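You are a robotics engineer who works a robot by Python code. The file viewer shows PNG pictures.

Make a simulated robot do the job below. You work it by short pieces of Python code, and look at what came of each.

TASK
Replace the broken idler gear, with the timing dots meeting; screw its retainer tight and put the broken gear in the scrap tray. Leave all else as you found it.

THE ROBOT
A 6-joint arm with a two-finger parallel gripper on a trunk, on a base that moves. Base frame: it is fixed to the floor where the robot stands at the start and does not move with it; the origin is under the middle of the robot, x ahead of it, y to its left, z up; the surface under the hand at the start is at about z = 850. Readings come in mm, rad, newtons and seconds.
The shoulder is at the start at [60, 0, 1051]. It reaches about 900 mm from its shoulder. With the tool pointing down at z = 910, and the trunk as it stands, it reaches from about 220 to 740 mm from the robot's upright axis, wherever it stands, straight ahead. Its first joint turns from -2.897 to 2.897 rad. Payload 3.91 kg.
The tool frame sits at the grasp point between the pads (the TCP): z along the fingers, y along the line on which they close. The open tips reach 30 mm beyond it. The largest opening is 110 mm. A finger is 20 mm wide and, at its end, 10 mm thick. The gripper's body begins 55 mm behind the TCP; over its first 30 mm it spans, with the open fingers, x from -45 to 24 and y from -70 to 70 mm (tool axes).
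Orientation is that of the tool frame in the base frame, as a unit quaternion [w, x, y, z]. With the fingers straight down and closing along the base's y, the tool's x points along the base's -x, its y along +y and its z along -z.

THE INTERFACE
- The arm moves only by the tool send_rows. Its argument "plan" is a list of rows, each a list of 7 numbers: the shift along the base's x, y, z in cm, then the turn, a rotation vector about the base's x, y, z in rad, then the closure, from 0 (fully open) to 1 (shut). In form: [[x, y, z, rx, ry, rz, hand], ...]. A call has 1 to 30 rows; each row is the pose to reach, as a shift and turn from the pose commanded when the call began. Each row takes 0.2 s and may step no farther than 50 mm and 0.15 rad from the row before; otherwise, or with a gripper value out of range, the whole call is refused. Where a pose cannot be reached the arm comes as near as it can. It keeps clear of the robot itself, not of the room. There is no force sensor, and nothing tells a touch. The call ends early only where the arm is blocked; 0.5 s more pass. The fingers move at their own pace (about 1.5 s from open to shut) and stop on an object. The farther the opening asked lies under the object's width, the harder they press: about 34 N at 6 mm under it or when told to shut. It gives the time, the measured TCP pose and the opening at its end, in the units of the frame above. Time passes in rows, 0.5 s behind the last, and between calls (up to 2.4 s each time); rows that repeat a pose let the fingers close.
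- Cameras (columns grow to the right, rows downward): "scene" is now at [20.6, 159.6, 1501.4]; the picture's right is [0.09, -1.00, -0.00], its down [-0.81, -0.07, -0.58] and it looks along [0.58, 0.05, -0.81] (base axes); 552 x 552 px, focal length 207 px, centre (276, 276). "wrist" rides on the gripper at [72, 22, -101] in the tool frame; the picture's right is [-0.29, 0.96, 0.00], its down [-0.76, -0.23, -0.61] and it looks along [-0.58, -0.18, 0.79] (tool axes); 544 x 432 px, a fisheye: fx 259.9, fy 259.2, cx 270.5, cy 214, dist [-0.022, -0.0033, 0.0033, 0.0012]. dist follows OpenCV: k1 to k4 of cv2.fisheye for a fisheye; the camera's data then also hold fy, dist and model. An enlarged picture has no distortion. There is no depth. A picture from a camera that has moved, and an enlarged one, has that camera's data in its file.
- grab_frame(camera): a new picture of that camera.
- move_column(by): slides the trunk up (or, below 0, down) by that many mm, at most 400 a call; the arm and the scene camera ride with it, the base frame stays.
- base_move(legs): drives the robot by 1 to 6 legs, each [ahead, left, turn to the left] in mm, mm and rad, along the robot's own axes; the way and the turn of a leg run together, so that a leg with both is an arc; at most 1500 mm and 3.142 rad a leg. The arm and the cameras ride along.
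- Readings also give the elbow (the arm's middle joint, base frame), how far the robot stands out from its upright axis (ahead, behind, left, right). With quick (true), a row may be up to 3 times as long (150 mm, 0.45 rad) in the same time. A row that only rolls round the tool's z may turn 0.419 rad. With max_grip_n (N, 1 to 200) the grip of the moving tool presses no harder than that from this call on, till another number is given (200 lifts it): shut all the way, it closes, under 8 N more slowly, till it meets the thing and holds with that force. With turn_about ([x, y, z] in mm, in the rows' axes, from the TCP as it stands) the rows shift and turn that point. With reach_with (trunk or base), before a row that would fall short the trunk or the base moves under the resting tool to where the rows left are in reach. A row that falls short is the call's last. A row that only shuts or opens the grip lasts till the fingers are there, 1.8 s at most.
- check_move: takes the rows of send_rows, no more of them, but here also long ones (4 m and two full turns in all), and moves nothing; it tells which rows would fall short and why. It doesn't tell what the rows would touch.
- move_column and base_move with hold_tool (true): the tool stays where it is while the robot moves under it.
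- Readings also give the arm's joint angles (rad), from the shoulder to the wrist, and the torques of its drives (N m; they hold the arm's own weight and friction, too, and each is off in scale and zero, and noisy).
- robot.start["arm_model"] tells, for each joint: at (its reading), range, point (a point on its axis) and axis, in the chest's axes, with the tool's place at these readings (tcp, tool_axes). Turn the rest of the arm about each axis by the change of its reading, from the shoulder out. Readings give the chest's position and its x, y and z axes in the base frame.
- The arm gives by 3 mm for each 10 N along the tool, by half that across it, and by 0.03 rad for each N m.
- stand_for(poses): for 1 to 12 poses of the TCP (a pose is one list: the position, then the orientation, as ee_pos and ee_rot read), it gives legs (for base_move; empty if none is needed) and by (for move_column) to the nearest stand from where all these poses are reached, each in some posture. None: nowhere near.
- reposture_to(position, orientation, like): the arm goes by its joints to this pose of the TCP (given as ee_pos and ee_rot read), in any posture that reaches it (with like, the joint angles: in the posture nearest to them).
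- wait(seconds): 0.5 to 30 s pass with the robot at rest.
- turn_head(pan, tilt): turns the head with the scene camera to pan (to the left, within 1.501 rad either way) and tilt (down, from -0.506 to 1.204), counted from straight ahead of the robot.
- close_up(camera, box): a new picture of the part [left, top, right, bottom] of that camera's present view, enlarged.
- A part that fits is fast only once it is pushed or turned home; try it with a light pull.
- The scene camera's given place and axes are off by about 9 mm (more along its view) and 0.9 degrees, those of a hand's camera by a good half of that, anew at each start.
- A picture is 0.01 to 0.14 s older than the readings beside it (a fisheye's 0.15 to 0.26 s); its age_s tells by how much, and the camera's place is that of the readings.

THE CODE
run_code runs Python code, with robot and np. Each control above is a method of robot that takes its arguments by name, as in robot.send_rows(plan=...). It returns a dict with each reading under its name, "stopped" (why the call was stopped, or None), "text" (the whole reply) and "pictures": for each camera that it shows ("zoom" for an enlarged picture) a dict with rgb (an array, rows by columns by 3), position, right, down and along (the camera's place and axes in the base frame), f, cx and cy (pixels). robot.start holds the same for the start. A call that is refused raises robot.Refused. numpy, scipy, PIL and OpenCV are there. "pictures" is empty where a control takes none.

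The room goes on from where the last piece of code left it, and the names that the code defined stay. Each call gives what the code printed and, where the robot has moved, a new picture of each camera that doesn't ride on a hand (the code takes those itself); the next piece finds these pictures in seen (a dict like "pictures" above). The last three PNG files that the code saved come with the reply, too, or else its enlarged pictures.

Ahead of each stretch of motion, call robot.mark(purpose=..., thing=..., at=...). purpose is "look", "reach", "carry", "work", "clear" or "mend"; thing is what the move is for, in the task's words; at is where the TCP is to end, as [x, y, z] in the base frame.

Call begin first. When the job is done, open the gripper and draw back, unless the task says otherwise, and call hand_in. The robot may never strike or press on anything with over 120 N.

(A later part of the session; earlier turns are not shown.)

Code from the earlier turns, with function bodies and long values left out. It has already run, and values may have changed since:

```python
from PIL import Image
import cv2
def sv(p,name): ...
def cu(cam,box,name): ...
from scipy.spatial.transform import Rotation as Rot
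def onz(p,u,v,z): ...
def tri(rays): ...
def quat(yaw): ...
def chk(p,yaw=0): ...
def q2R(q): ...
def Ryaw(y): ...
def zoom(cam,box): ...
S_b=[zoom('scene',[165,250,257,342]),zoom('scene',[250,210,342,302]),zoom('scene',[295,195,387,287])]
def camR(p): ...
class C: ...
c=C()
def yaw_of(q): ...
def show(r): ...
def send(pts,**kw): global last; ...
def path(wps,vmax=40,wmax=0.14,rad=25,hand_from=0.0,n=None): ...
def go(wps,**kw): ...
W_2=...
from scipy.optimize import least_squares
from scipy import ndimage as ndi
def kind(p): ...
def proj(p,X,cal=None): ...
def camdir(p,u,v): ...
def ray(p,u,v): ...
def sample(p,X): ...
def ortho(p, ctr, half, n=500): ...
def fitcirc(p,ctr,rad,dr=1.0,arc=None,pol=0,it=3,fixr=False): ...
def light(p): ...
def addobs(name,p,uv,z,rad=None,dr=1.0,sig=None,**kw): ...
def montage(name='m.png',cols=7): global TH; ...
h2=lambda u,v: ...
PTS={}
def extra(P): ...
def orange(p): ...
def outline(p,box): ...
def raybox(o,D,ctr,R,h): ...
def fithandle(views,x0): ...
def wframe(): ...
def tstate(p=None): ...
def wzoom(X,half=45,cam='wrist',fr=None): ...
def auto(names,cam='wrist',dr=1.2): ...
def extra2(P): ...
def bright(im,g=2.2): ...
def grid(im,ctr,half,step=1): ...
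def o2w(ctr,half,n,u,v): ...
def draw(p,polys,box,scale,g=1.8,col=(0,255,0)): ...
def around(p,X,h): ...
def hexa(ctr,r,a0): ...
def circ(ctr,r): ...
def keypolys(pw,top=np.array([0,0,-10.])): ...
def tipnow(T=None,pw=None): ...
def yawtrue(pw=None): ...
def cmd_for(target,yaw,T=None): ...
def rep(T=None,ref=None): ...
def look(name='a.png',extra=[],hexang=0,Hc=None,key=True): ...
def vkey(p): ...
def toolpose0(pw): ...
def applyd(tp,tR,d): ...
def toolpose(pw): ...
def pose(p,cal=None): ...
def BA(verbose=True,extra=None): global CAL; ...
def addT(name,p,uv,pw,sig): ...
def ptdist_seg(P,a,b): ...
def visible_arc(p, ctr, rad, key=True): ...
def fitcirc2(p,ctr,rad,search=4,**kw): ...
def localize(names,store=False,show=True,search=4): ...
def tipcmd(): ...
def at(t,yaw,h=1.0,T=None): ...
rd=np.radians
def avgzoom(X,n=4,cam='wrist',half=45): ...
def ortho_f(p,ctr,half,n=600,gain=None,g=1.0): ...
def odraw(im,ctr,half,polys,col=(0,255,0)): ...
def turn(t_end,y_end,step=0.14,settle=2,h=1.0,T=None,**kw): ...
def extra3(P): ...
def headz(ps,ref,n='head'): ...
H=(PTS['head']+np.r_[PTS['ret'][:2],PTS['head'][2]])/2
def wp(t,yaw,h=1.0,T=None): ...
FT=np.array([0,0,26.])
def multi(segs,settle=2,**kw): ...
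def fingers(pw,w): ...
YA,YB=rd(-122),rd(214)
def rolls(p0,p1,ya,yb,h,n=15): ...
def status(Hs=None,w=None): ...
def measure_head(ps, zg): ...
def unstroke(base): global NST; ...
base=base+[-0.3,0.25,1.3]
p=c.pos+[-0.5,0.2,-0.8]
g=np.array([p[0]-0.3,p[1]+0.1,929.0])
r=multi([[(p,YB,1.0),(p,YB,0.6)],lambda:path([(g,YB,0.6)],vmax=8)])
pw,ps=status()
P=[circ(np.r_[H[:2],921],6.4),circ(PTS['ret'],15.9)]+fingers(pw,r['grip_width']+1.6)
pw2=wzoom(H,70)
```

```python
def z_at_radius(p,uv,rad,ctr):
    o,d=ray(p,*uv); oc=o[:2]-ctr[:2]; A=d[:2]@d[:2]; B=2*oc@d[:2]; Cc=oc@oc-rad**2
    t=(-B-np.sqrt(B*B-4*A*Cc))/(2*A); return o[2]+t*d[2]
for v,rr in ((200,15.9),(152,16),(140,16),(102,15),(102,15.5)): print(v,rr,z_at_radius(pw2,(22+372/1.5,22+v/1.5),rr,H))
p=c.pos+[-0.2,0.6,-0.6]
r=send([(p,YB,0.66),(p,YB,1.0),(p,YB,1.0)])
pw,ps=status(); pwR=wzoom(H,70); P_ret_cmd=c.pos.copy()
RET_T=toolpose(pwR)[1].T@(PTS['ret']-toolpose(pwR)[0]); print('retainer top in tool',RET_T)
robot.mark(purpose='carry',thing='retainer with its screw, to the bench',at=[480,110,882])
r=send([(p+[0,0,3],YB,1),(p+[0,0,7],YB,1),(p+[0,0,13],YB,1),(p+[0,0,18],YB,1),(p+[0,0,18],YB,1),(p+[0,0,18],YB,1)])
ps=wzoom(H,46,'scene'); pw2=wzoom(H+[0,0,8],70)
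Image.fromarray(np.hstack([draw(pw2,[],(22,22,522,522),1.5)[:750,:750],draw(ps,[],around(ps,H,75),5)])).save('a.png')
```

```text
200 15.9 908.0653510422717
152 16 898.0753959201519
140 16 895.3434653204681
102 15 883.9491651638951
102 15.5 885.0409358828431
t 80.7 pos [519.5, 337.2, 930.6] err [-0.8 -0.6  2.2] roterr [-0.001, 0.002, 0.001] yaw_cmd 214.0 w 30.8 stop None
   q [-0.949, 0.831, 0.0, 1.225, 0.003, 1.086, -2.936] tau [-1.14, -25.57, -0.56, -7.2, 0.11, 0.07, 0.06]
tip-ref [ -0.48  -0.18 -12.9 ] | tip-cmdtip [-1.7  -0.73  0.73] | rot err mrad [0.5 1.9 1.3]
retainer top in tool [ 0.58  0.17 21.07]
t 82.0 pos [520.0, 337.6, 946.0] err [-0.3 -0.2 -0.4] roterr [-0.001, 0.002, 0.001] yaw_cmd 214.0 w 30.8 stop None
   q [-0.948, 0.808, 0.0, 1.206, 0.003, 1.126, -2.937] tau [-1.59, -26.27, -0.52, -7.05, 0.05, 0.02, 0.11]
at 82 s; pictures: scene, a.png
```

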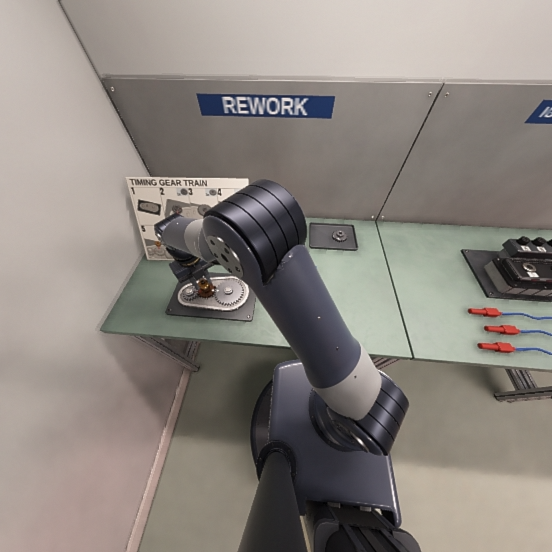

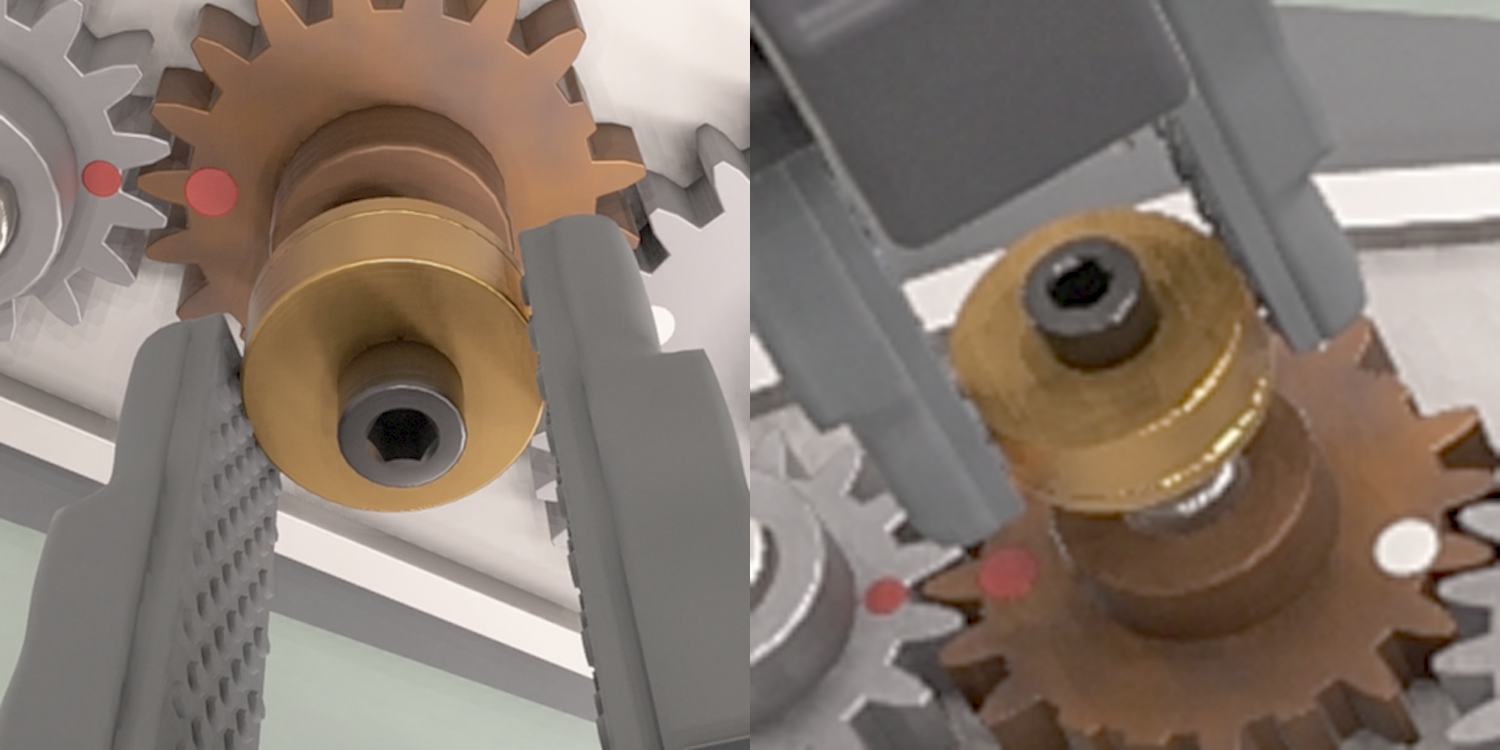

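```python
Y3=rd(95); PARK=np.array([480,110,883.2])
p=c.pos.copy()
r=multi([lambda:path([([p[0],p[1],962],YB-0.05,1.0),([PARK[0],PARK[1]+10,950],Y3+0.15,1.0),(PARK+[0,0,9],Y3,1.0)],rad=30,wmax=.148,n=21),
         [(PARK+[0,0,5],Y3,1),(PARK+[0,0,2],Y3,1),(PARK,Y3,1)]])
tp,tR=toolpose(wframe()); X=tp+tR@RET_T; print(X)
ps=wzoom(X,46,'scene'); pw2=wzoom(X,70)
Image.fromarray(np.hstack([draw(pw2,[],(22,22,522,522),1.5)[:750,:750],draw(ps,[],around(ps,X,75),5)])).save('a.png')
```

```text
rows 26
t 87.3 pos [477.2, 110.6, 883.7] err [-2.8  0.6  0.5] roterr [-0.002, 0.004, -0.001] yaw_cmd 95.0 w 30.8 stop None
   q [-0.592, 0.588, 0.0, 1.876, 0.002, 0.679, -1.213] tau [-1.4, -18.5, -0.37, -4.55, 0.06, 0.13, -0.01]
[476.9  109.97 862.39]
at 87 s; pictures: scene, a.png
```

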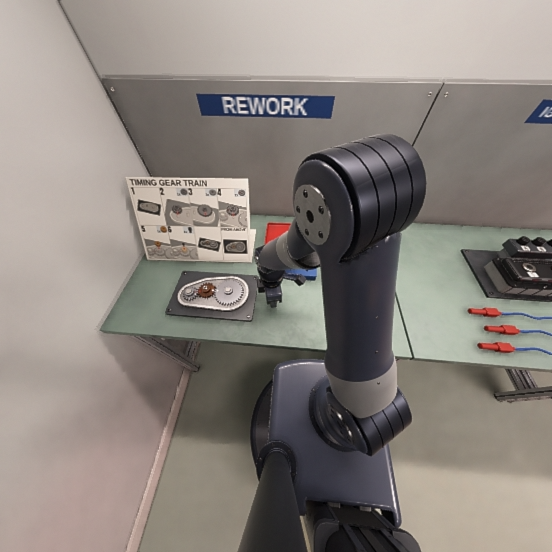

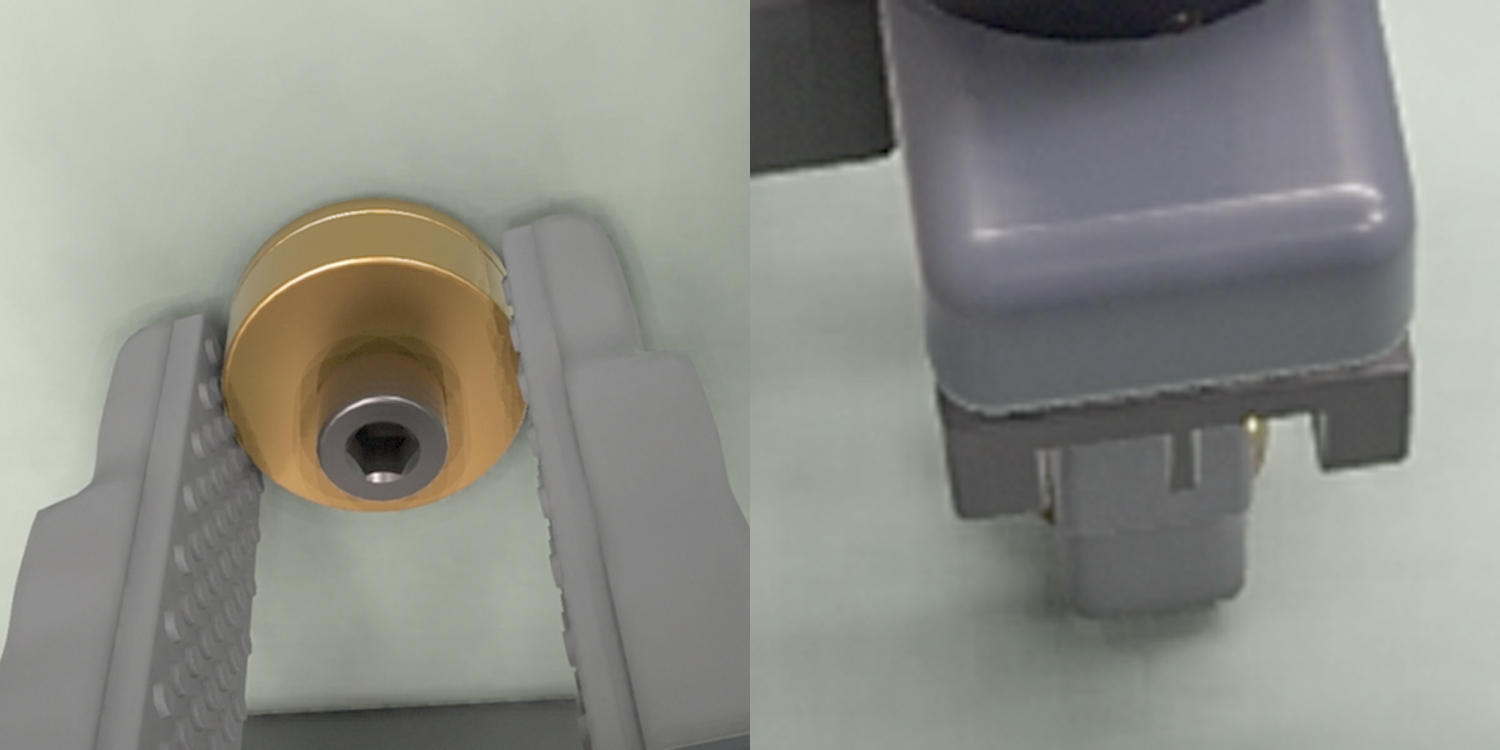

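```python
robot.mark(purpose='clear',thing='retainer',at=[480,110,925])
p=c.pos+[0,0,-0.7]
r=send([(p,Y3,1.0),(p,Y3,0.58)])
PARK_cmd=p.copy()
pwp=wzoom(X,70); sv(pwp,'d.png')
robot.mark(purpose='reach',thing='broken idler gear',at=[519,337,915])
OFF=np.array([-1.5,-0.2,0.3])
G=np.r_[H[:2],915.0]-OFF
r=multi([lambda:path([([p[0],p[1],950],Y3,0.58),([G[0],G[1],955],Y3,0.58),(G+[0,0,12],Y3,0.58)],rad=22,vmax=36),[(G+[0,0,4],Y3,.58),(G,Y3,.58)]])
fr=localize(['bwhite','owhite','pred','ored']); rep(FT)
pw=wzoom(np.r_[H[:2],890],70); ps=wzoom(np.r_[H[:2],890],46,'scene')
P=fingers(pw,r['grip_width']+1.6)
Image.fromarray(np.hstack([draw(pw,P,(22,22,522,522),1.5)[:750,:750],draw(ps,P,around(ps,H-[0,0,25],75),5)])).save('a.png')
pp=wzoom(X,46,'scene'); Image.fromarray(draw(pp,[],around(pp,X,50),7)).save('b.png')
```

```text
t 88.0 pos [478.0, 110.0, 882.5] err [-2.  0.  0.] roterr [-0.0, 0.006, -0.001] yaw_cmd 95.0 w 45.8 stop None
   q [-0.59, 0.592, 0.0, 1.874, 0.0, 0.679, -1.213] tau [-1.19, -17.49, -0.36, -4.45, 0.01, 0.08, 0.04]
rows 15
t 91.1 pos [519.4, 337.2, 916.2] err [-1.2 -0.3  1.5] roterr [-0.0, 0.003, -0.001] yaw_cmd 95.0 w 45.8 stop None
   q [-0.949, 0.853, 0.0, 1.23, 0.0, 1.059, -0.855] tau [-1.18, -25.77, -0.33, -6.51, 0.02, 0.09, 0.01]
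   bwhite r 3.34 q 0.02 ok;   owhite r 3.38 q 0.00 ok;   pred r 2.48 q 0.02 ok;   ored r 3.26 q 0.08 ok;
   d [-0.13  0.94  0.67  0.63  0.1   0.68] res [0.01 0.03 0.07 0.05]
tip-ref [ -0.07  -0.23 -27.08] | tip-cmdtip [-1.57 -0.43  0.25] | rot err mrad [-1.7  3.6  0.2]
at 91 s; pictures: scene, d.png, a.png, b.png
```

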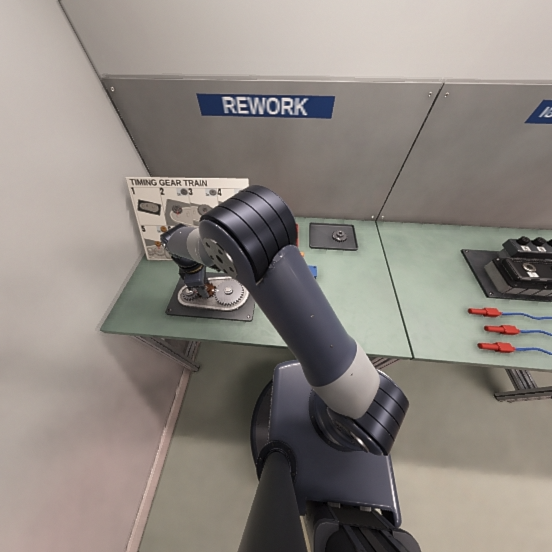

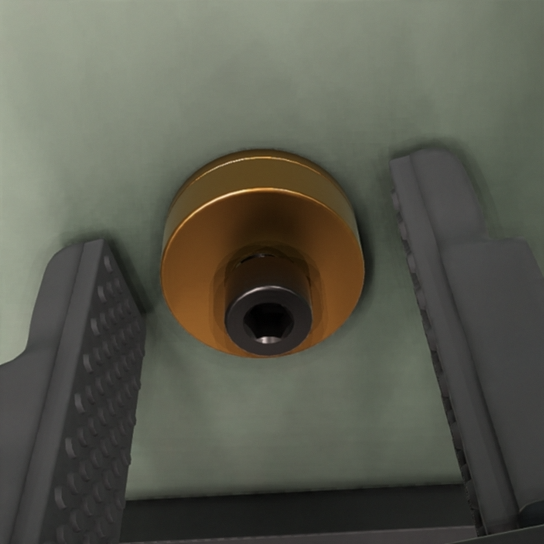

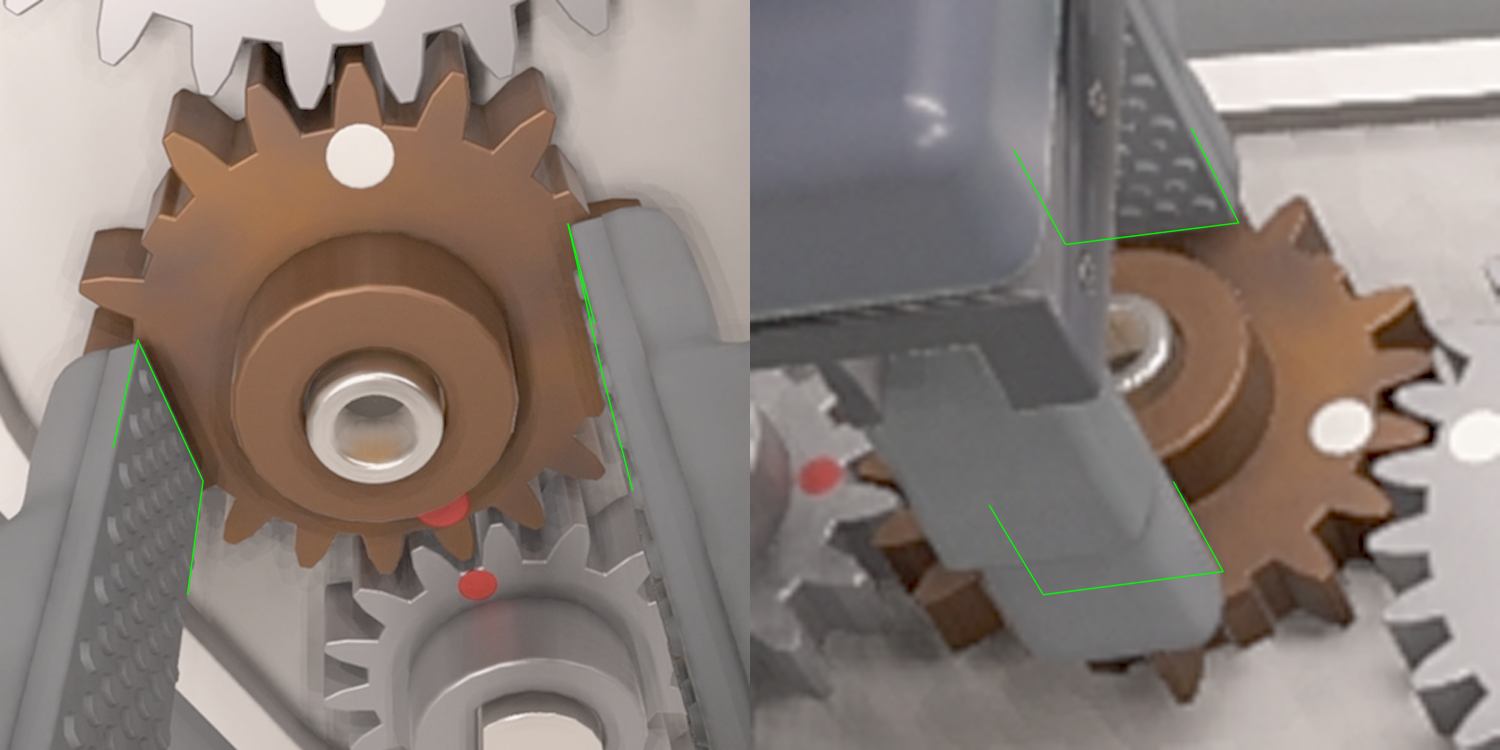

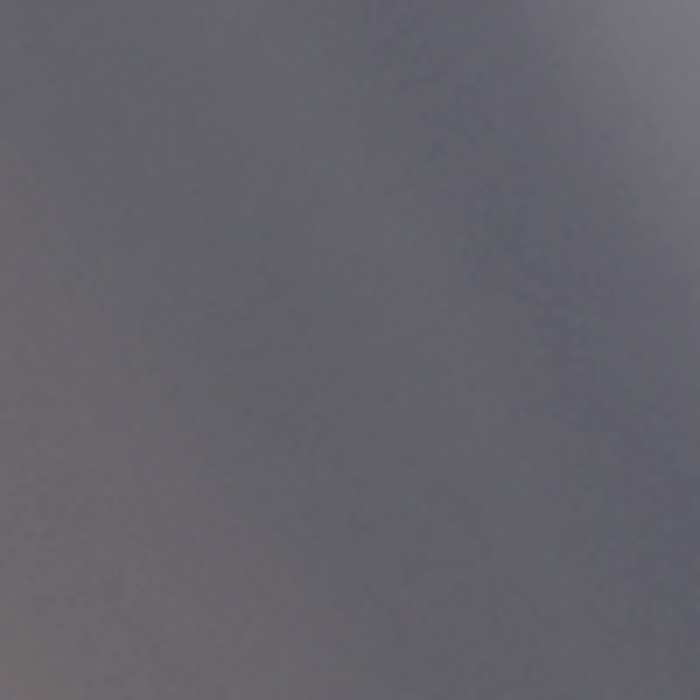

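```python
localize(['bwhite','owhite','pred'],store=True,show=False)
W_old=wzoom(np.r_[H[:2],890],70); W_old6=wzoom(np.r_[H[:2],895],45); W_oldm=wzoom(PTS['owhite']+[0,-6,0],45)
def concentric(p,rad,z,dr=0.8,**kw):
    # circle known to be on the idler's axis: find its height and radius
    for i in range(3):
        G=np.r_[H[:2],z]; X,rad,q=fitcirc2(p,G,rad,1.5 if i==0 else .4,**kw)
        o,_=pose(p); d=X-o; u=d[:2]/np.linalg.norm(d[:2]); dz=((X-G)[:2]@u)*(-d[2])/np.linalg.norm(d[:2])
        side=(X-G)[:2]@np.array([-u[1],u[0]]); z+=dz
    return round(z,2),round(rad,2),round(side,2),round(q,2)
print('hub top',concentric(W_old6,15,894.5)); print('bore',concentric(W_old6,7.3,894.5,arc=(170,350))); print('shaft top',concentric(W_old6,7,898)); print('thread',concentric(W_old6,4,898))
ZF=882.4
C0=np.r_[H[:2],ZF]
im=ortho_f(W_old,C0,45,1000)
def spoke(ctr,a,r0,r1): return np.array([ctr+[np.cos(a)*r0,np.sin(a)*r0,0],ctr+[np.cos(a)*r1,np.sin(a)*r1,0]])
aw=np.arctan2(*(PTS['owhite']-C0)[[1,0]]); ar=np.arctan2(*(PTS['ored']-C0)[[1,0]])
print(np.degrees([aw,ar,np.arctan2(*(PTS['bwhite']-C0)[[1,0]]),np.arctan2(*(PTS['pred']-C0)[[1,0]])]),np.linalg.norm((PTS['owhite']-C0)[:2]))
Image.fromarray(odraw(im,C0,45,[circ(C0,33)]+[spoke(C0,aw+k*2*np.pi/20,28,36) for k in range(20)])).save('a.png')
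Cn=np.r_[PTS['nbore'][:2],PTS['nwhite'][2]-.3]; an=np.arctan2(*(PTS['nwhite']-Cn)[[1,0]]); print(np.degrees(an),np.linalg.norm((PTS['nwhite']-Cn)[:2]))
Image.fromarray(odraw(ortho_f(W_2[1],Cn,45,800),Cn,45,[circ(Cn,33)]+[spoke(Cn,an+k*2*np.pi/20,28,36) for k in range(20)])).save('b.png')
```

```text
hub top (np.float64(894.44), np.float64(14.79), np.float64(-0.04), np.float64(0.05))
bore (np.float64(898.12), np.float64(6.97), np.float64(-0.15), np.float64(0.08))
shaft top (np.float64(897.83), np.float64(6.85), np.float64(-0.12), np.float64(0.05))
thread (np.float64(897.96), np.float64(4.33), np.float64(-0.01), np.float64(0.07))
[-98.03  99.48 -98.18  99.57] 23.106493359621137
151.6780759623538 23.12403107924507
at 91 s; pictures: a.png, b.png
```

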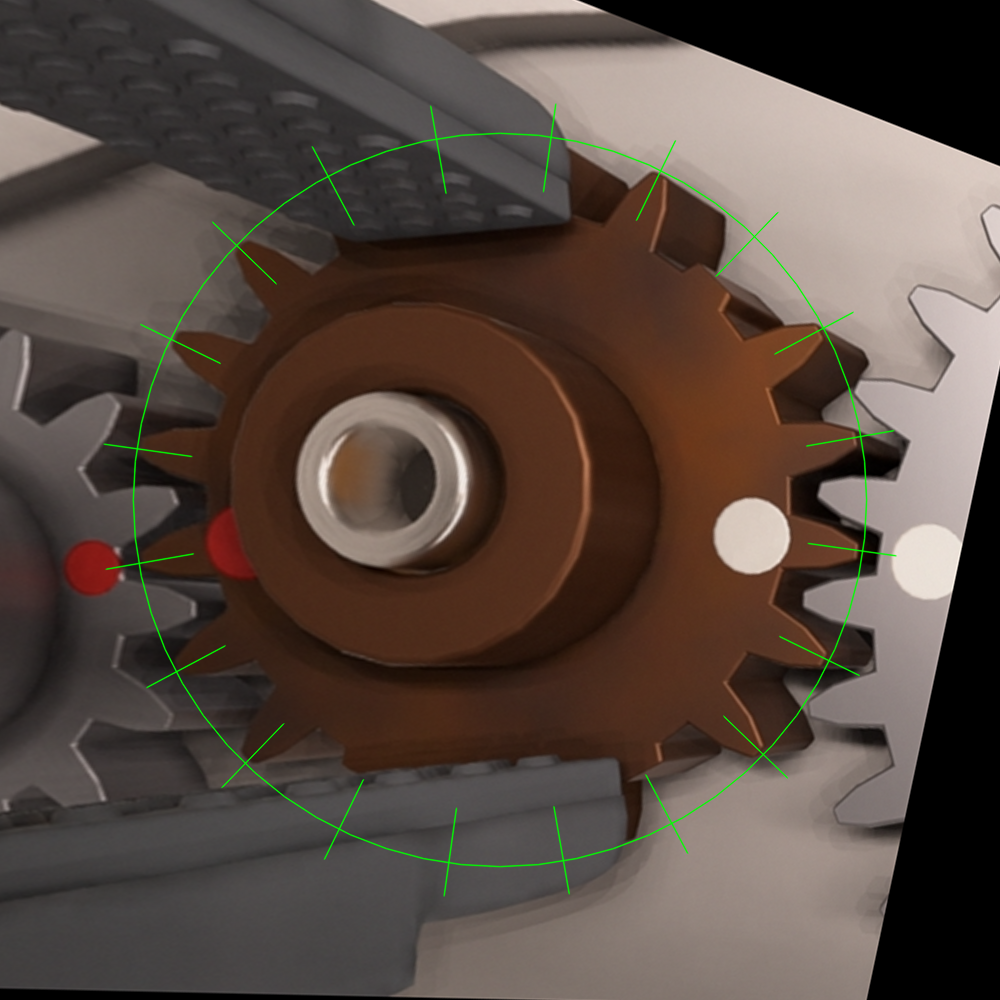

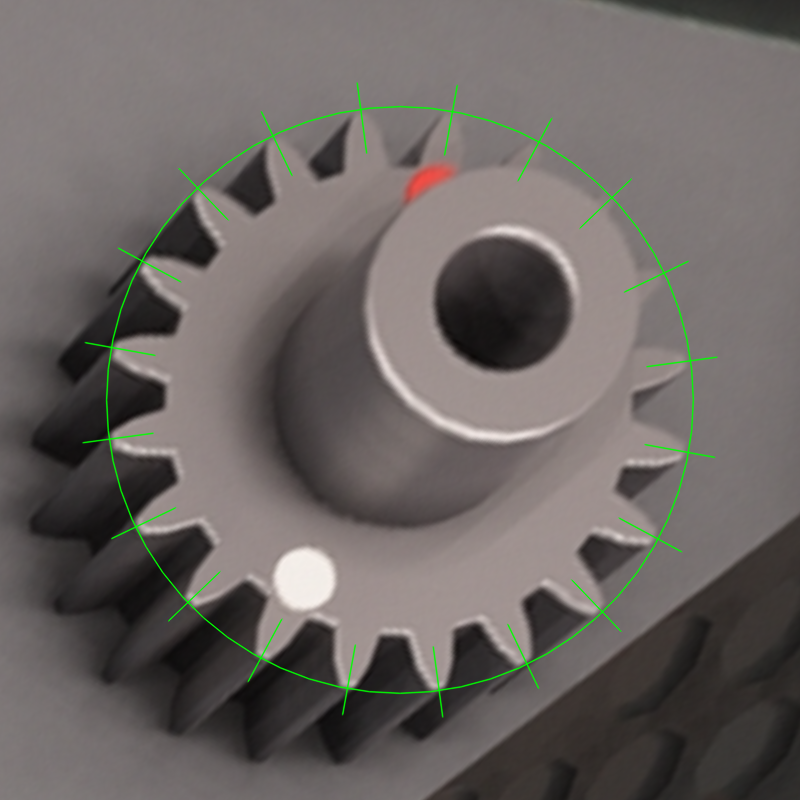

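```python
corn=[onz(S_b[1],u/2,v/2,863) for u,v in ((207,152),(577,163),(574,450),(170,438))]
print(np.array(corn)); TRAY=np.mean(corn,0); print(TRAY, np.linalg.norm(TRAY[:2]-[150,-47]))
SH=np.r_[H[:2],898.0]; PTS['shaft']=SH.copy()
p=c.pos+[0.05,0.1,0]
r=send([(p,Y3,0.66),(p,Y3,1.0),(p,Y3,1.0)])
G_cmd=c.pos.copy()
fr=localize(['bwhite','pred']); rep(FT); W_oldheld=wzoom(np.r_[H[:2],890],70)
robot.mark(purpose='carry',thing='broken idler gear to the scrap tray',at=[float(TRAY[0]),float(TRAY[1]),898])
r=send([(p+[0,0,z],Y3,1) for z in (2,6,12,20,29,38,44,44)])
pw=wzoom(np.r_[H[:2],915],90); ps=wzoom(np.r_[H[:2],900],46,'scene')
Image.fromarray(np.hstack([draw(pw,[],(22,22,522,522),1.5)[:750,:750],draw(ps,[],around(ps,H-[0,0,10],125),3)])).save('a.png')
```

```text
[[872.57 114.24 863.  ]
 [857.03 -24.68 863.  ]
 [712.55  -6.35 863.  ]
 [727.22 132.   863.  ]]
[792.34  53.8  863.  ] 650.2056608017725
t 92.7 pos [520.1, 337.2, 914.6] err [-0.5 -0.4 -0.1] roterr [-0.0, 0.003, -0.001] yaw_cmd 95.0 w 29.5 stop None
   q [-0.949, 0.853, 0.0, 1.232, 0.0, 1.056, -0.853] tau [-1.88, -25.38, -0.58, -6.28, 0.16, 0.41, 0.0]
   bwhite r 3.38 q 0.02 ok;   pred r 2.51 q 0.03 ok;
   d [ 1.09 -0.91 -0.68 -0.58 -0.16  0.78] res [0.02 0.03]
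tip-ref [ -0.16  -0.5  -27.15] | tip-cmdtip [-1.71 -0.8   0.18] | rot err mrad [-2.1  1.9  0.3]
t 94.4 pos [519.3, 338.2, 959.8] err [-1.3  0.6  1.1] roterr [-0.002, 0.004, -0.001] yaw_cmd 95.0 w 29.5 stop None
   q [-0.951, 0.789, 0.0, 1.196, 0.0, 1.159, -0.852] tau [-1.55, -26.03, -0.48, -8.03, -0.05, 0.1, 0.1]
at 94 s; pictures: scene, a.png
```

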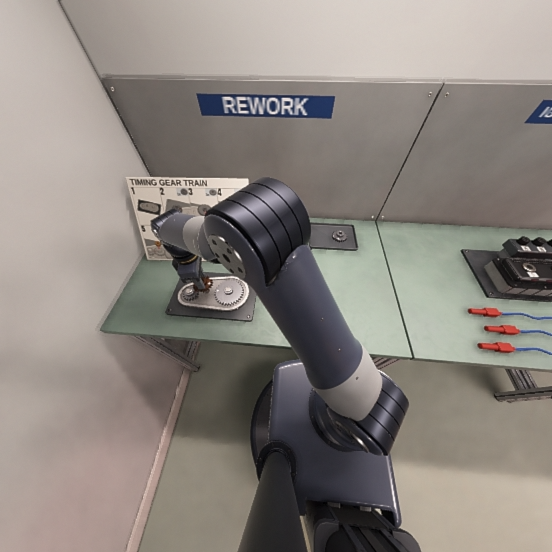

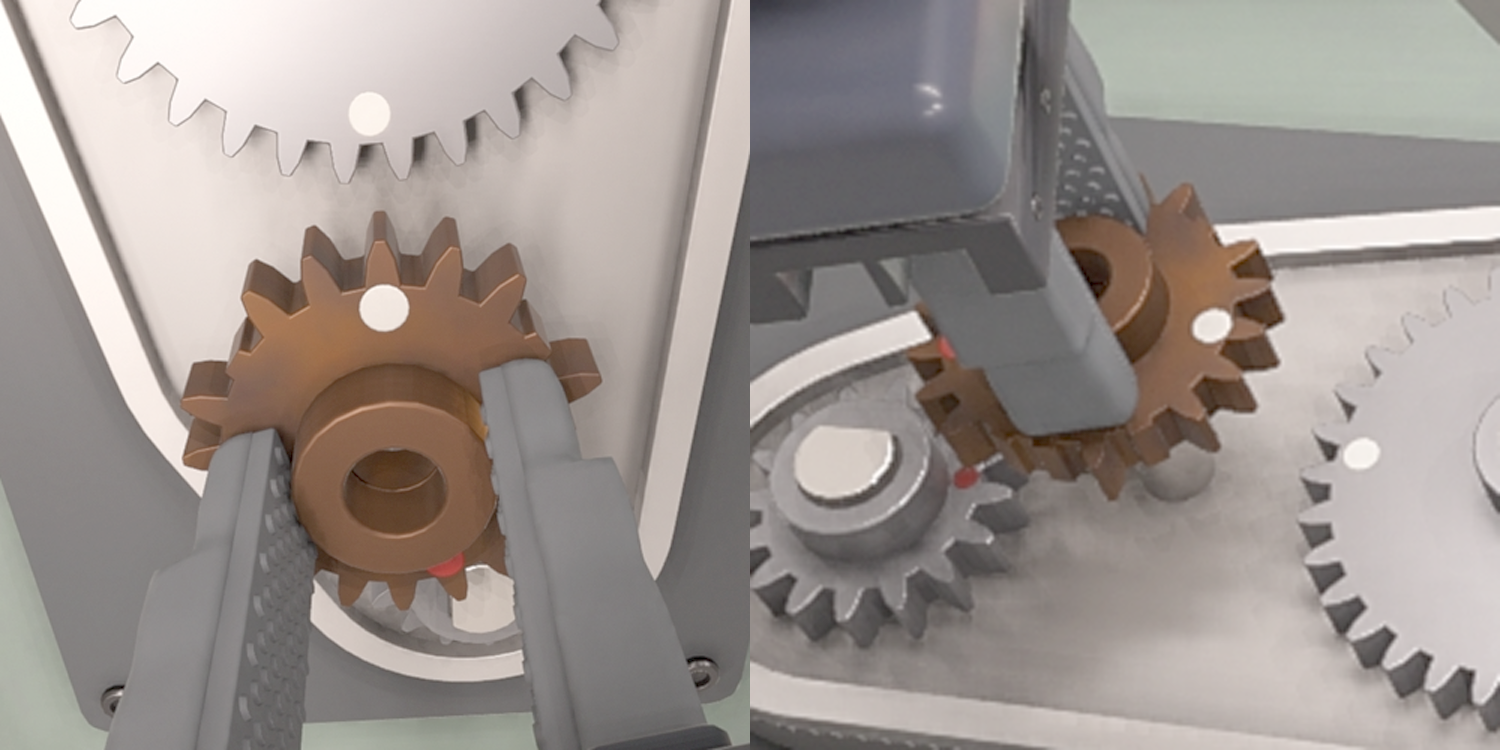

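```python
Y4=rd(25); T_=np.array([791,46,897.2])
r=multi([lambda:path([([545,270,1045],rd(85),1.0),([640,60,1052],rd(50),1.0),([770,42,1035],rd(28),1.0),(T_+[0,0,40],Y4,1.0),(T_+[0,0,8],Y4,1.0)],rad=60,vmax=42),[(T_+[0,0,3],Y4,1),(T_,Y4,1)]],settle=1)
pw=wzoom(T_-[0,0,25],110); ps=wzoom(T_-[0,0,25],46,'scene')
Image.fromarray(np.hstack([draw(pw,[],(22,22,522,522),1.5)[:750,:750],draw(ps,[],around(ps,T_-[0,0,25],125),3)])).save('a.png')
```

```text
rows 19
t 98.3 pos [788.1, 47.7, 898.3] err [-2.9  1.7  1.1] roterr [-0.004, -0.001, 0.003] yaw_cmd 25.0 w 29.5 stop None
   q [-0.291, 1.185, 0.0, 0.632, -0.003, 1.323, -0.291] tau [-1.26, -33.73, -0.1, -8.66, 0.08, 0.02, 0.06]
at 98 s; pictures: scene, a.png
```

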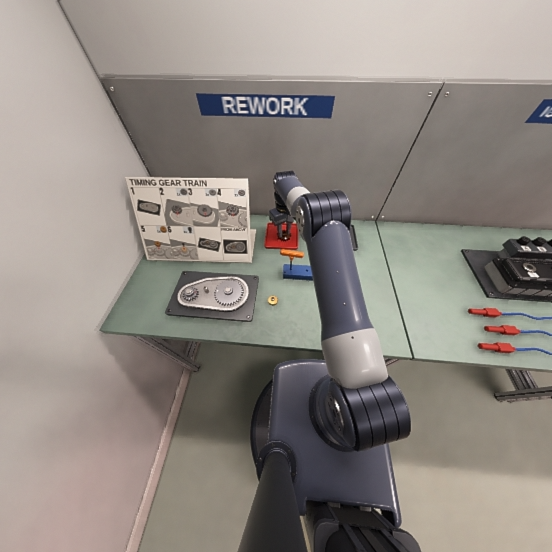

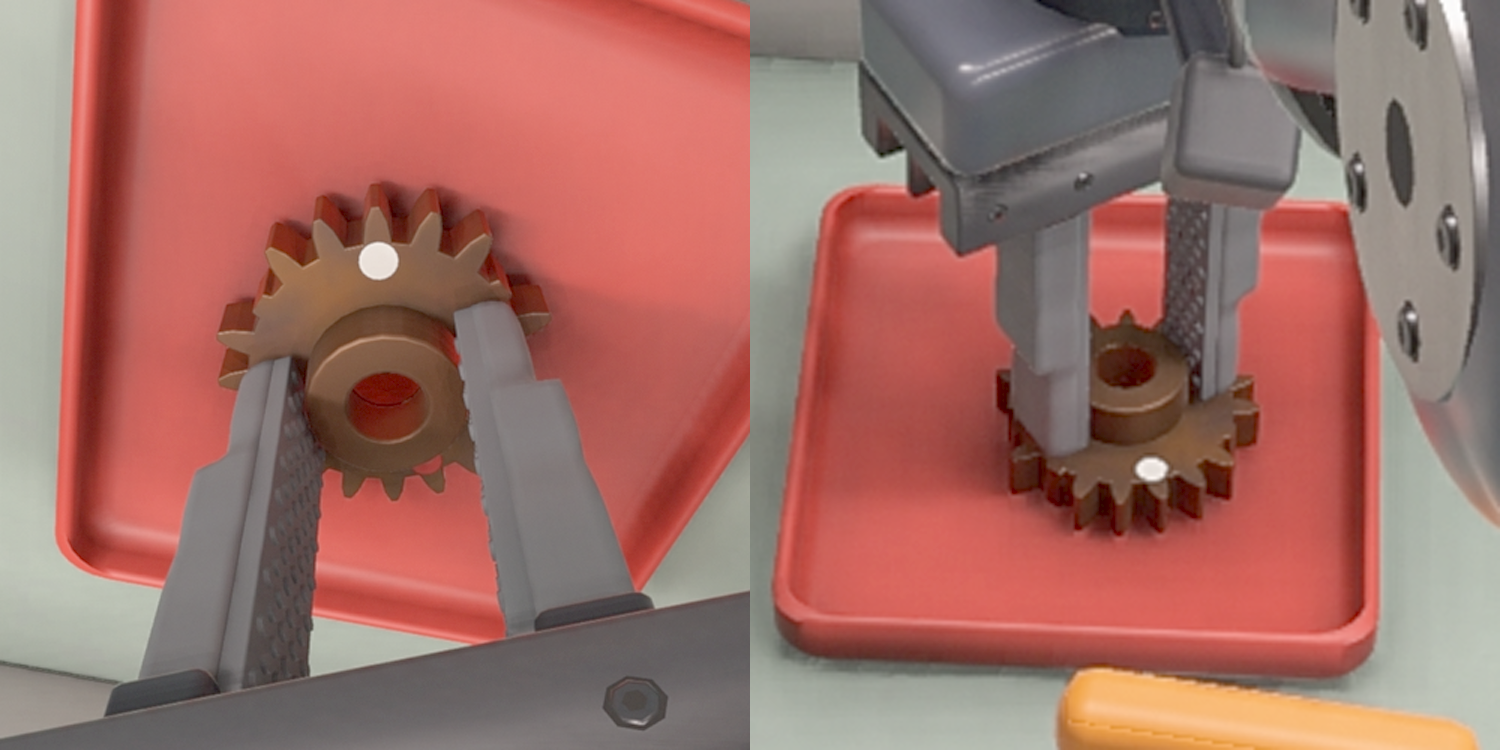

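```python
S_shaft=wzoom(SH,46,'scene'); S_park=wzoom([477,110,862],46,'scene')
robot.mark(purpose='clear',thing='broken idler gear',at=[790,46,930])
p=c.pos+[0,0,-1.0]
r=send([(p,Y4,1.0),(p,Y4,0.58)])
robot.mark(purpose='reach',thing='new idler gear',at=[770,-193,897])
Y5=rd(95-110.1); OFFn=np.array([-2.0,-0.3,0.4])
Gn=np.r_[PTS['nbore'][:2],864.4+32.5]-OFFn
r=multi([lambda:path([([p[0],p[1],945],Y4,0.58),([Gn[0],Gn[1],945],Y5,0.58),(Gn+[0,0,12],Y5,0.58)],rad=22,vmax=36),[(Gn+[0,0,5],Y5,.58),(Gn+[0,0,2.5],Y5,.58)]])
fr=localize(['nwhite','nbore'],store=True); rep(FT,PTS['nbore'])
pw=wzoom(PTS['nbore']-[0,0,6],70); ps=wzoom(PTS['nbore'],46,'scene')
P=fingers(pw,r['grip_width']+1.6)
Image.fromarray(np.hstack([draw(pw,P,(22,22,522,522),1.5)[:750,:750],draw(ps,P,around(ps,PTS['nbore'],75),5)])).save('a.png')
Image.fromarray(np.hstack([draw(S_shaft,[circ(SH,7)],around(S_shaft,SH,120),3),draw(S_park,[],around(S_park,[477,110,862],60),6)])).save('b.png')
```

```text
t 99.0 pos [789.3, 47.7, 896.5] err [-1.7  1.7  0.3] roterr [-0.006, 0.001, 0.003] yaw_cmd 25.0 w 46.2 stop None
   q [-0.291, 1.189, 0.0, 0.63, -0.003, 1.323, -0.291] tau [-1.36, -31.09, -0.54, -7.93, 0.02, 0.03, 0.09]
rows 15
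t 102.7 pos [770.8, -192.1, 899.0] err [-1.5  0.3  0. ] roterr [0.001, 0.004, 0.007] yaw_cmd -15.1 w 46.2 stop None
   q [0.084, 1.161, 0.0, 0.679, 0.002, 1.304, 0.028] tau [-1.58, -31.36, -0.38, -7.55, 0.01, 0.01, 0.05]
   nwhite r 3.39 q 0.00 ok;   nbore r 7.49 q 0.12 REJ;
   d [ 0.73 -2.68  0.21 -0.19 -0.05  0.1 ] res [0.01]
tip-ref [ 0.63 -2.18 -3.18] | tip-cmdtip [-1.37 -2.48  0.09] | rot err mrad [2.2 1.9 3.1]
at 103 s; pictures: scene, a.png, b.png
```

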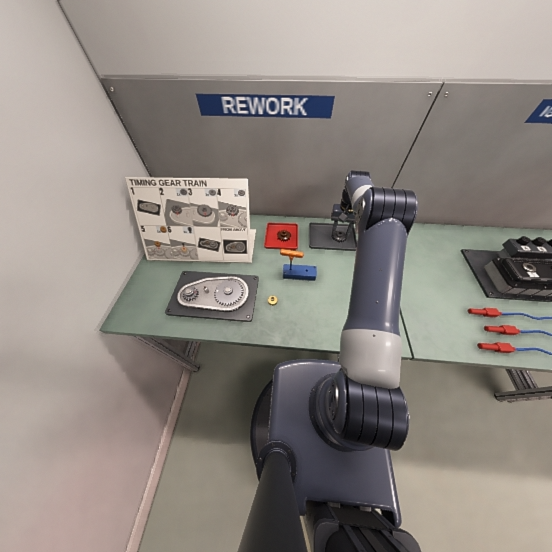

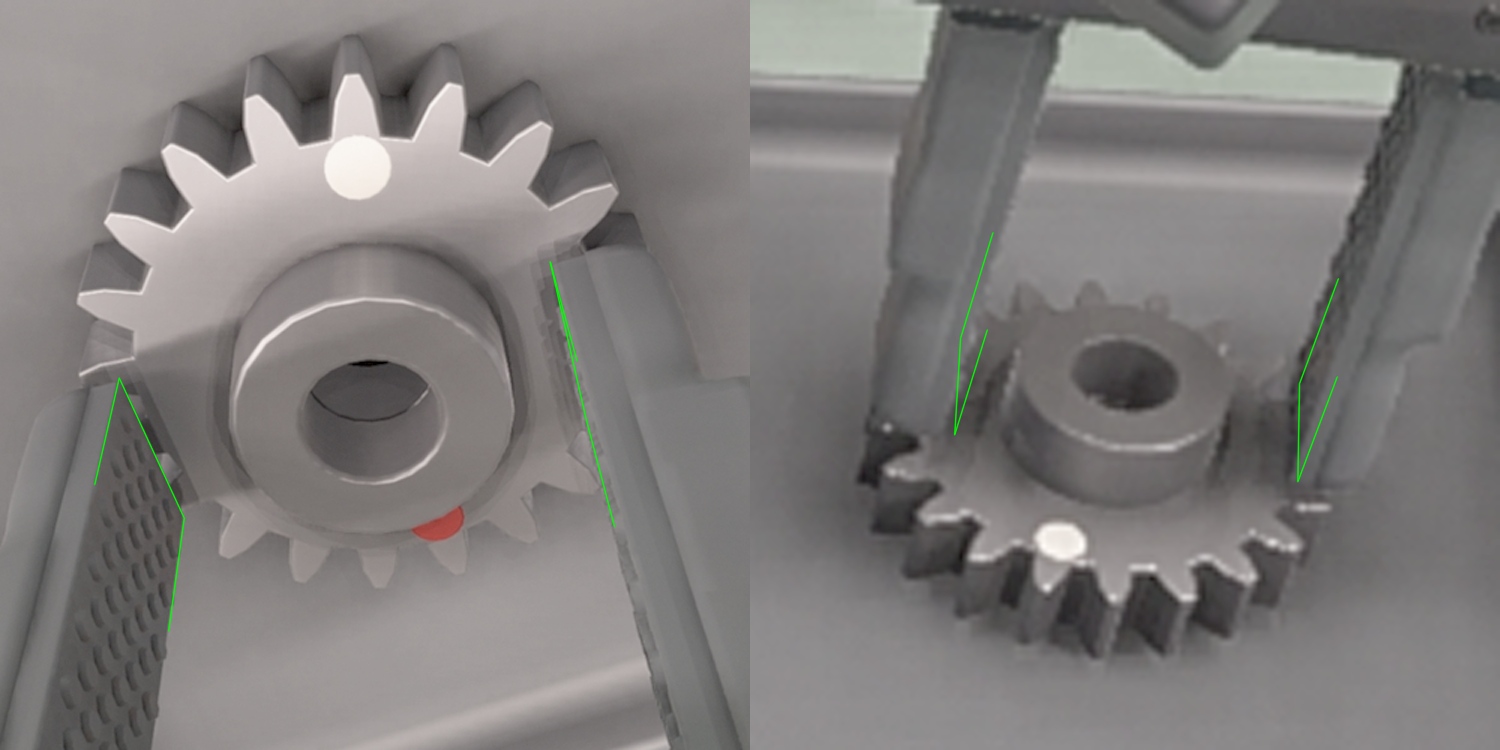

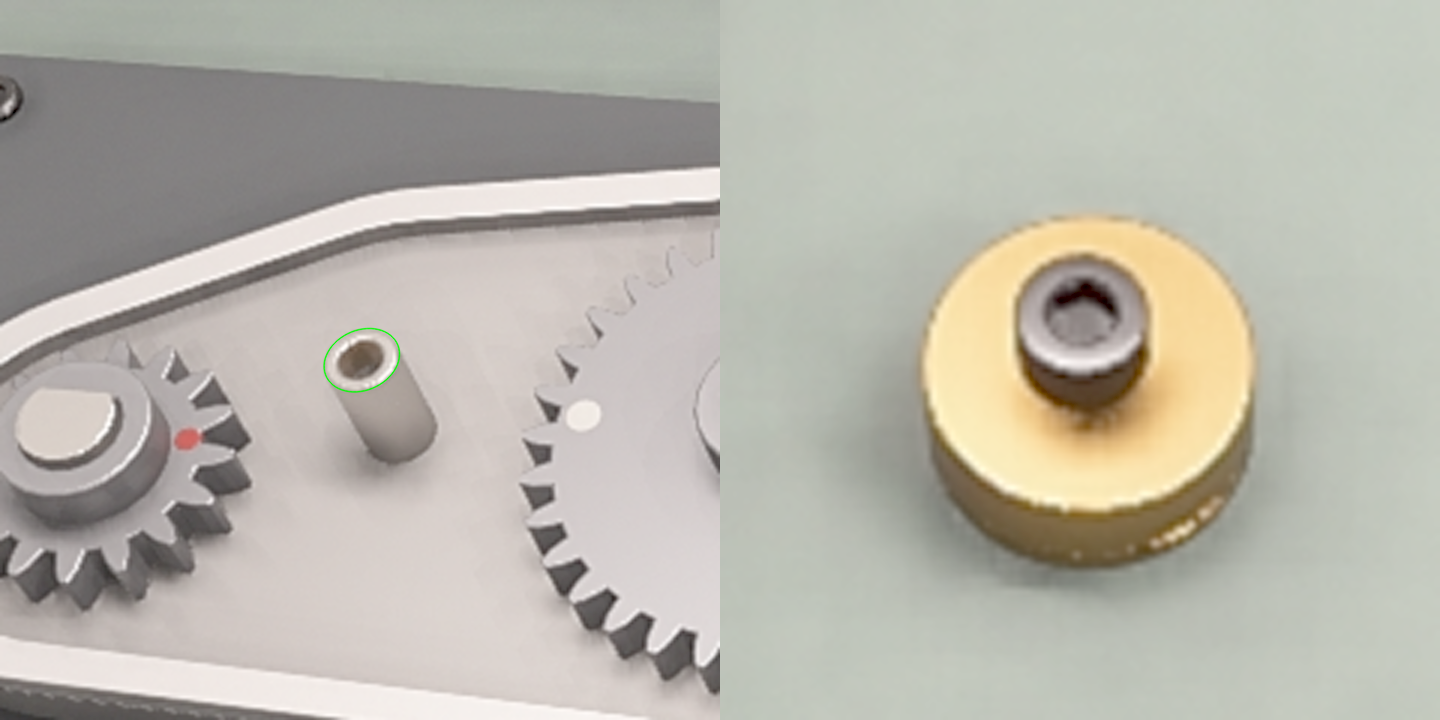

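```python
TP=np.array([[26.6,2.35],[28.0,2.3],[30.0,1.85],[31.5,1.25],[32.6,0.62]])  # radial, half width
def gear_edges(teeth):
    P=[];N=[]
    for k in teeth:
        a=k*2*np.pi/20; Rz=np.array([[np.cos(a),-np.sin(a),0],[np.sin(a),np.cos(a),0],[0,0,1]])
        for s in(-1,1):
            for rr in np.linspace(27.3,32,7):
                w=np.interp(rr,TP[:,0],TP[:,1]); dw=(np.interp(rr+.1,TP[:,0],TP[:,1])-np.interp(rr-.1,TP[:,0],TP[:,1]))/.2
                n=np.array([-dw,s,0]); P.append(Rz@[rr,s*w,0]); N.append(Rz@(n/np.linalg.norm(n)))
        for w in(-.2,.2): P.append(Rz@[32.65,w,0]); N.append(Rz@[1,0,0])
    return P,N
def ring(ctr,r,a0=0,a1=355,n=40):
    a=np.radians(np.linspace(a0,a1,n)); N=np.c_[np.cos(a),np.sin(a),0*a]; return list(np.array(ctr)+r*N),list(N)
def edgefit(p,P,N,x0,prior,searches=(1.5,0.8,0.5,0.4,0.4),mult=None):
    """pose x=(pos in tool, rotvec about tool axes applied to base orientation B)"""
    tp,tR=toolpose(p); P=np.array(P);N=np.array(N); x=np.array(x0,float); o,_=pose(p)
    def W(x,Q): return tp+(x[:3]+(Rot.from_euler('xy',x[3:5])*Rot.from_euler('z',x[5])).apply(Q*[1,-1,-1]))@tR.T
    for sr in searches:
        ts=np.linspace(-sr,sr,31)
        X=np.array([W(x,P+N*t) for t in ts]).transpose(1,0,2)
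        I=sample(p,X); Gm=np.linalg.norm(ndi.gaussian_filter1d(I,max(1,0.1/(ts[1]-ts[0])),axis=1,order=1,mode='nearest'),axis=2)
        j=Gm.argmax(1); w=np.sqrt(np.clip(Gm.max(1)/np.median(Gm.max(1)),0,1))*((j>0)&(j<30))
        uv=proj(p,X[np.arange(len(P)),j]); d=proj(p,W(x,P+N*.1))-proj(p,W(x,P))
        T=np.cross([0,0,1],N); tg=proj(p,W(x,P+T*.1))-proj(p,W(x,P)); nn=np.c_[tg[:,1],-tg[:,0]]; nn/=np.linalg.norm(nn,axis=1)[:,None]
        sc=np.abs((d*nn).sum(1))*10
        f=lambda v: np.r_[w*((proj(p,W(v,P))-uv)*nn).sum(1)/sc/0.12,(v-x0)/prior]
        s=least_squares(f,x,loss='cauchy',x_scale=[1,1,1,.02,.02,.02]); x=s.x
    return x,np.median(np.abs(s.fun[:-6]))*.12,W
def gearfit(p,x0,teeth=(-2,-1,0,1,2,3,8,9,10,11,12),name=None,prior=(3,3,2,.03,.03,.1)):
    P,N=gear_edges(teeth)
    for ctr,rr,kw in (([23.1,0,.35],3.39,{}),([0,0,12.05],14.8,dict(a0=-80,a1=80)),([0,0,12.05],14.8,dict(a0=130,a1=230,n=20)),([0,0,12.05],7.35,dict(a0=-70,a1=70,n=20))):
        a,b=ring(ctr,rr,**kw); P+=a;N+=b
    x,q,W=edgefit(p,P,N,np.array(x0,float),np.array(prior,float))
    print('gear face centre in tool',x[:3],'tilt mrad',x[3:5]*1e3,'angle deg %.2f'%np.degrees(x[5]),'q %.3f'%q)
    im=bright(p['rgb'].astype(np.uint8),1.5); im=cv2.resize(im,None,fx=1.5,fy=1.5,interpolation=cv2.INTER_CUBIC)
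    for u in proj(p,W(x,np.array(P))): cv2.circle(im,tuple(int((a*1.5-.5)*16) for a in u),14,(0,255,0),-1,cv2.LINE_AA,4)
    return x,im
xo,imo=gearfit(W_oldheld,[0.3,0.3,32.5,0,0,rd(13)])
xo2,_=gearfit(W_old,[0.3,0.3,32.5,0,0,rd(13)])
xn,imn=gearfit(pw,[0.0,2.3,34.5,0,0,rd(13)])
Image.fromarray(np.hstack([imo,imn])).save('a.png')
```

```text
gear face centre in tool [-0.57  0.   32.54] tilt mrad [10.24 -2.67] angle deg 13.20 q 0.058
gear face centre in tool [-0.37 -0.23 32.75] tilt mrad [ 9.96 -1.26] angle deg 13.40 q 0.057
gear face centre in tool [ 1.15  1.89 34.74] tilt mrad [ 7.  -3.5] angle deg 13.39 q 0.040
at 103 s; pictures: a.png
```

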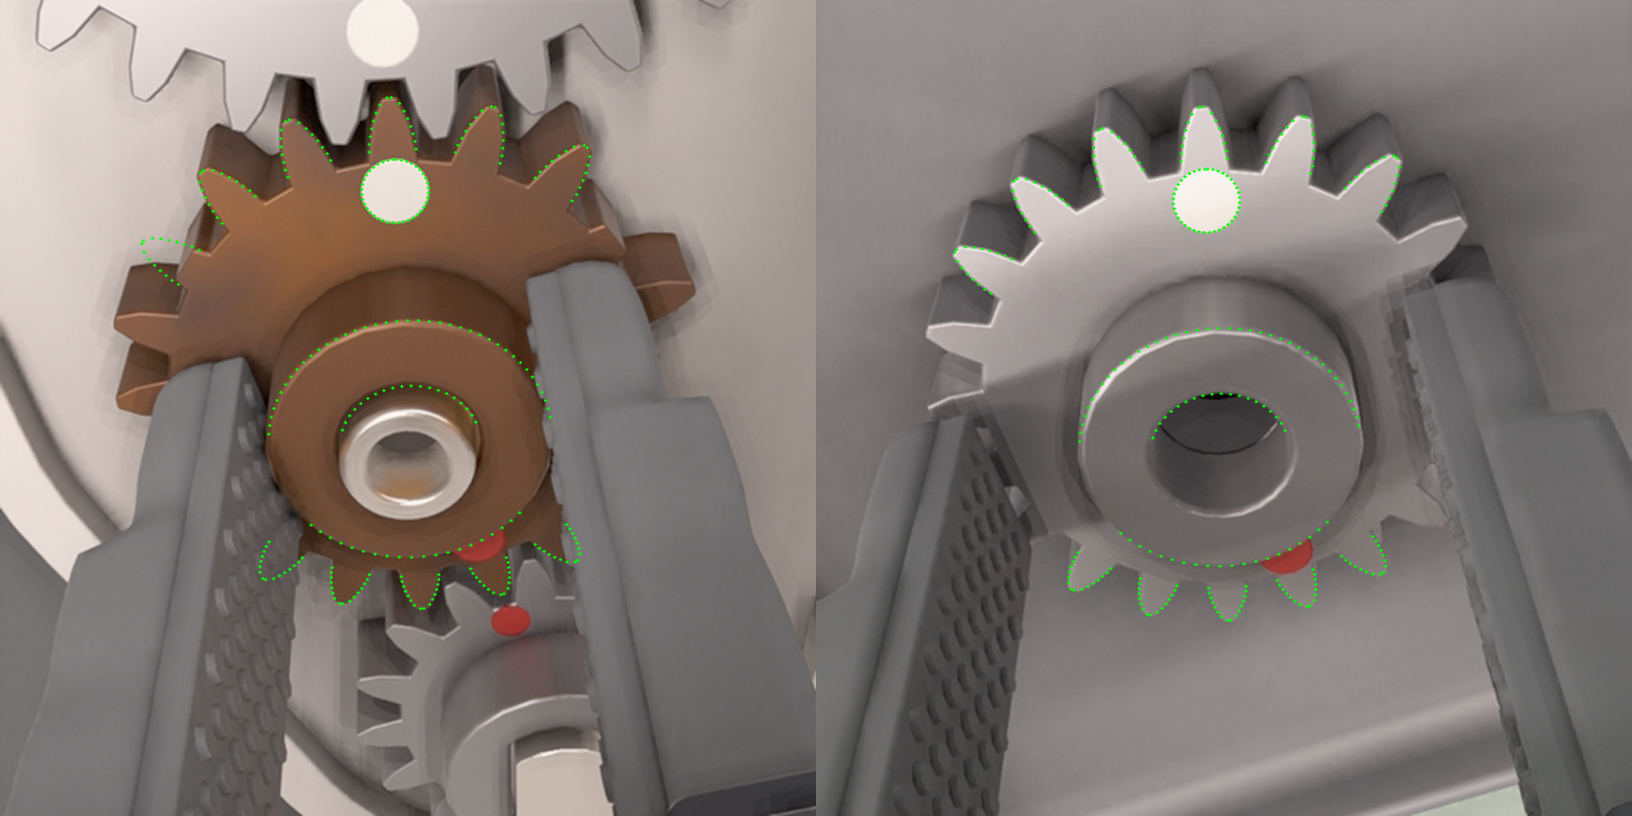

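```python
p=c.pos+Ryaw(c.yaw).apply([1.2,1.8,2.2])
r=send([(p,Y5,0.6),(p,Y5,0.66),(p,Y5,1.0),(p,Y5,1.0)])
pw=wzoom(toolpose(wframe())[0]-[0,0,26],70)
xn,imn=gearfit(pw,[0.0,0,32.5,0,0,rd(13.3)]); Image.fromarray(imn).save('a.png')
```

```text
t 104.0 pos [770.5, -190.3, 897.8] err [-1.1  0.1  1. ] roterr [0.001, 0.006, 0.007] yaw_cmd -15.1 w 29.5 stop None
   q [0.082, 1.159, 0.0, 0.686, 0.0, 1.299, 0.031] tau [-1.97, -29.33, -0.31, -6.97, 0.1, 0.11, 0.01]
gear face centre in tool [-0.67 -0.08 33.41] tilt mrad [ 5.27 -2.99] angle deg 13.34 q 0.031
at 104 s; pictures: scene, a.png
```

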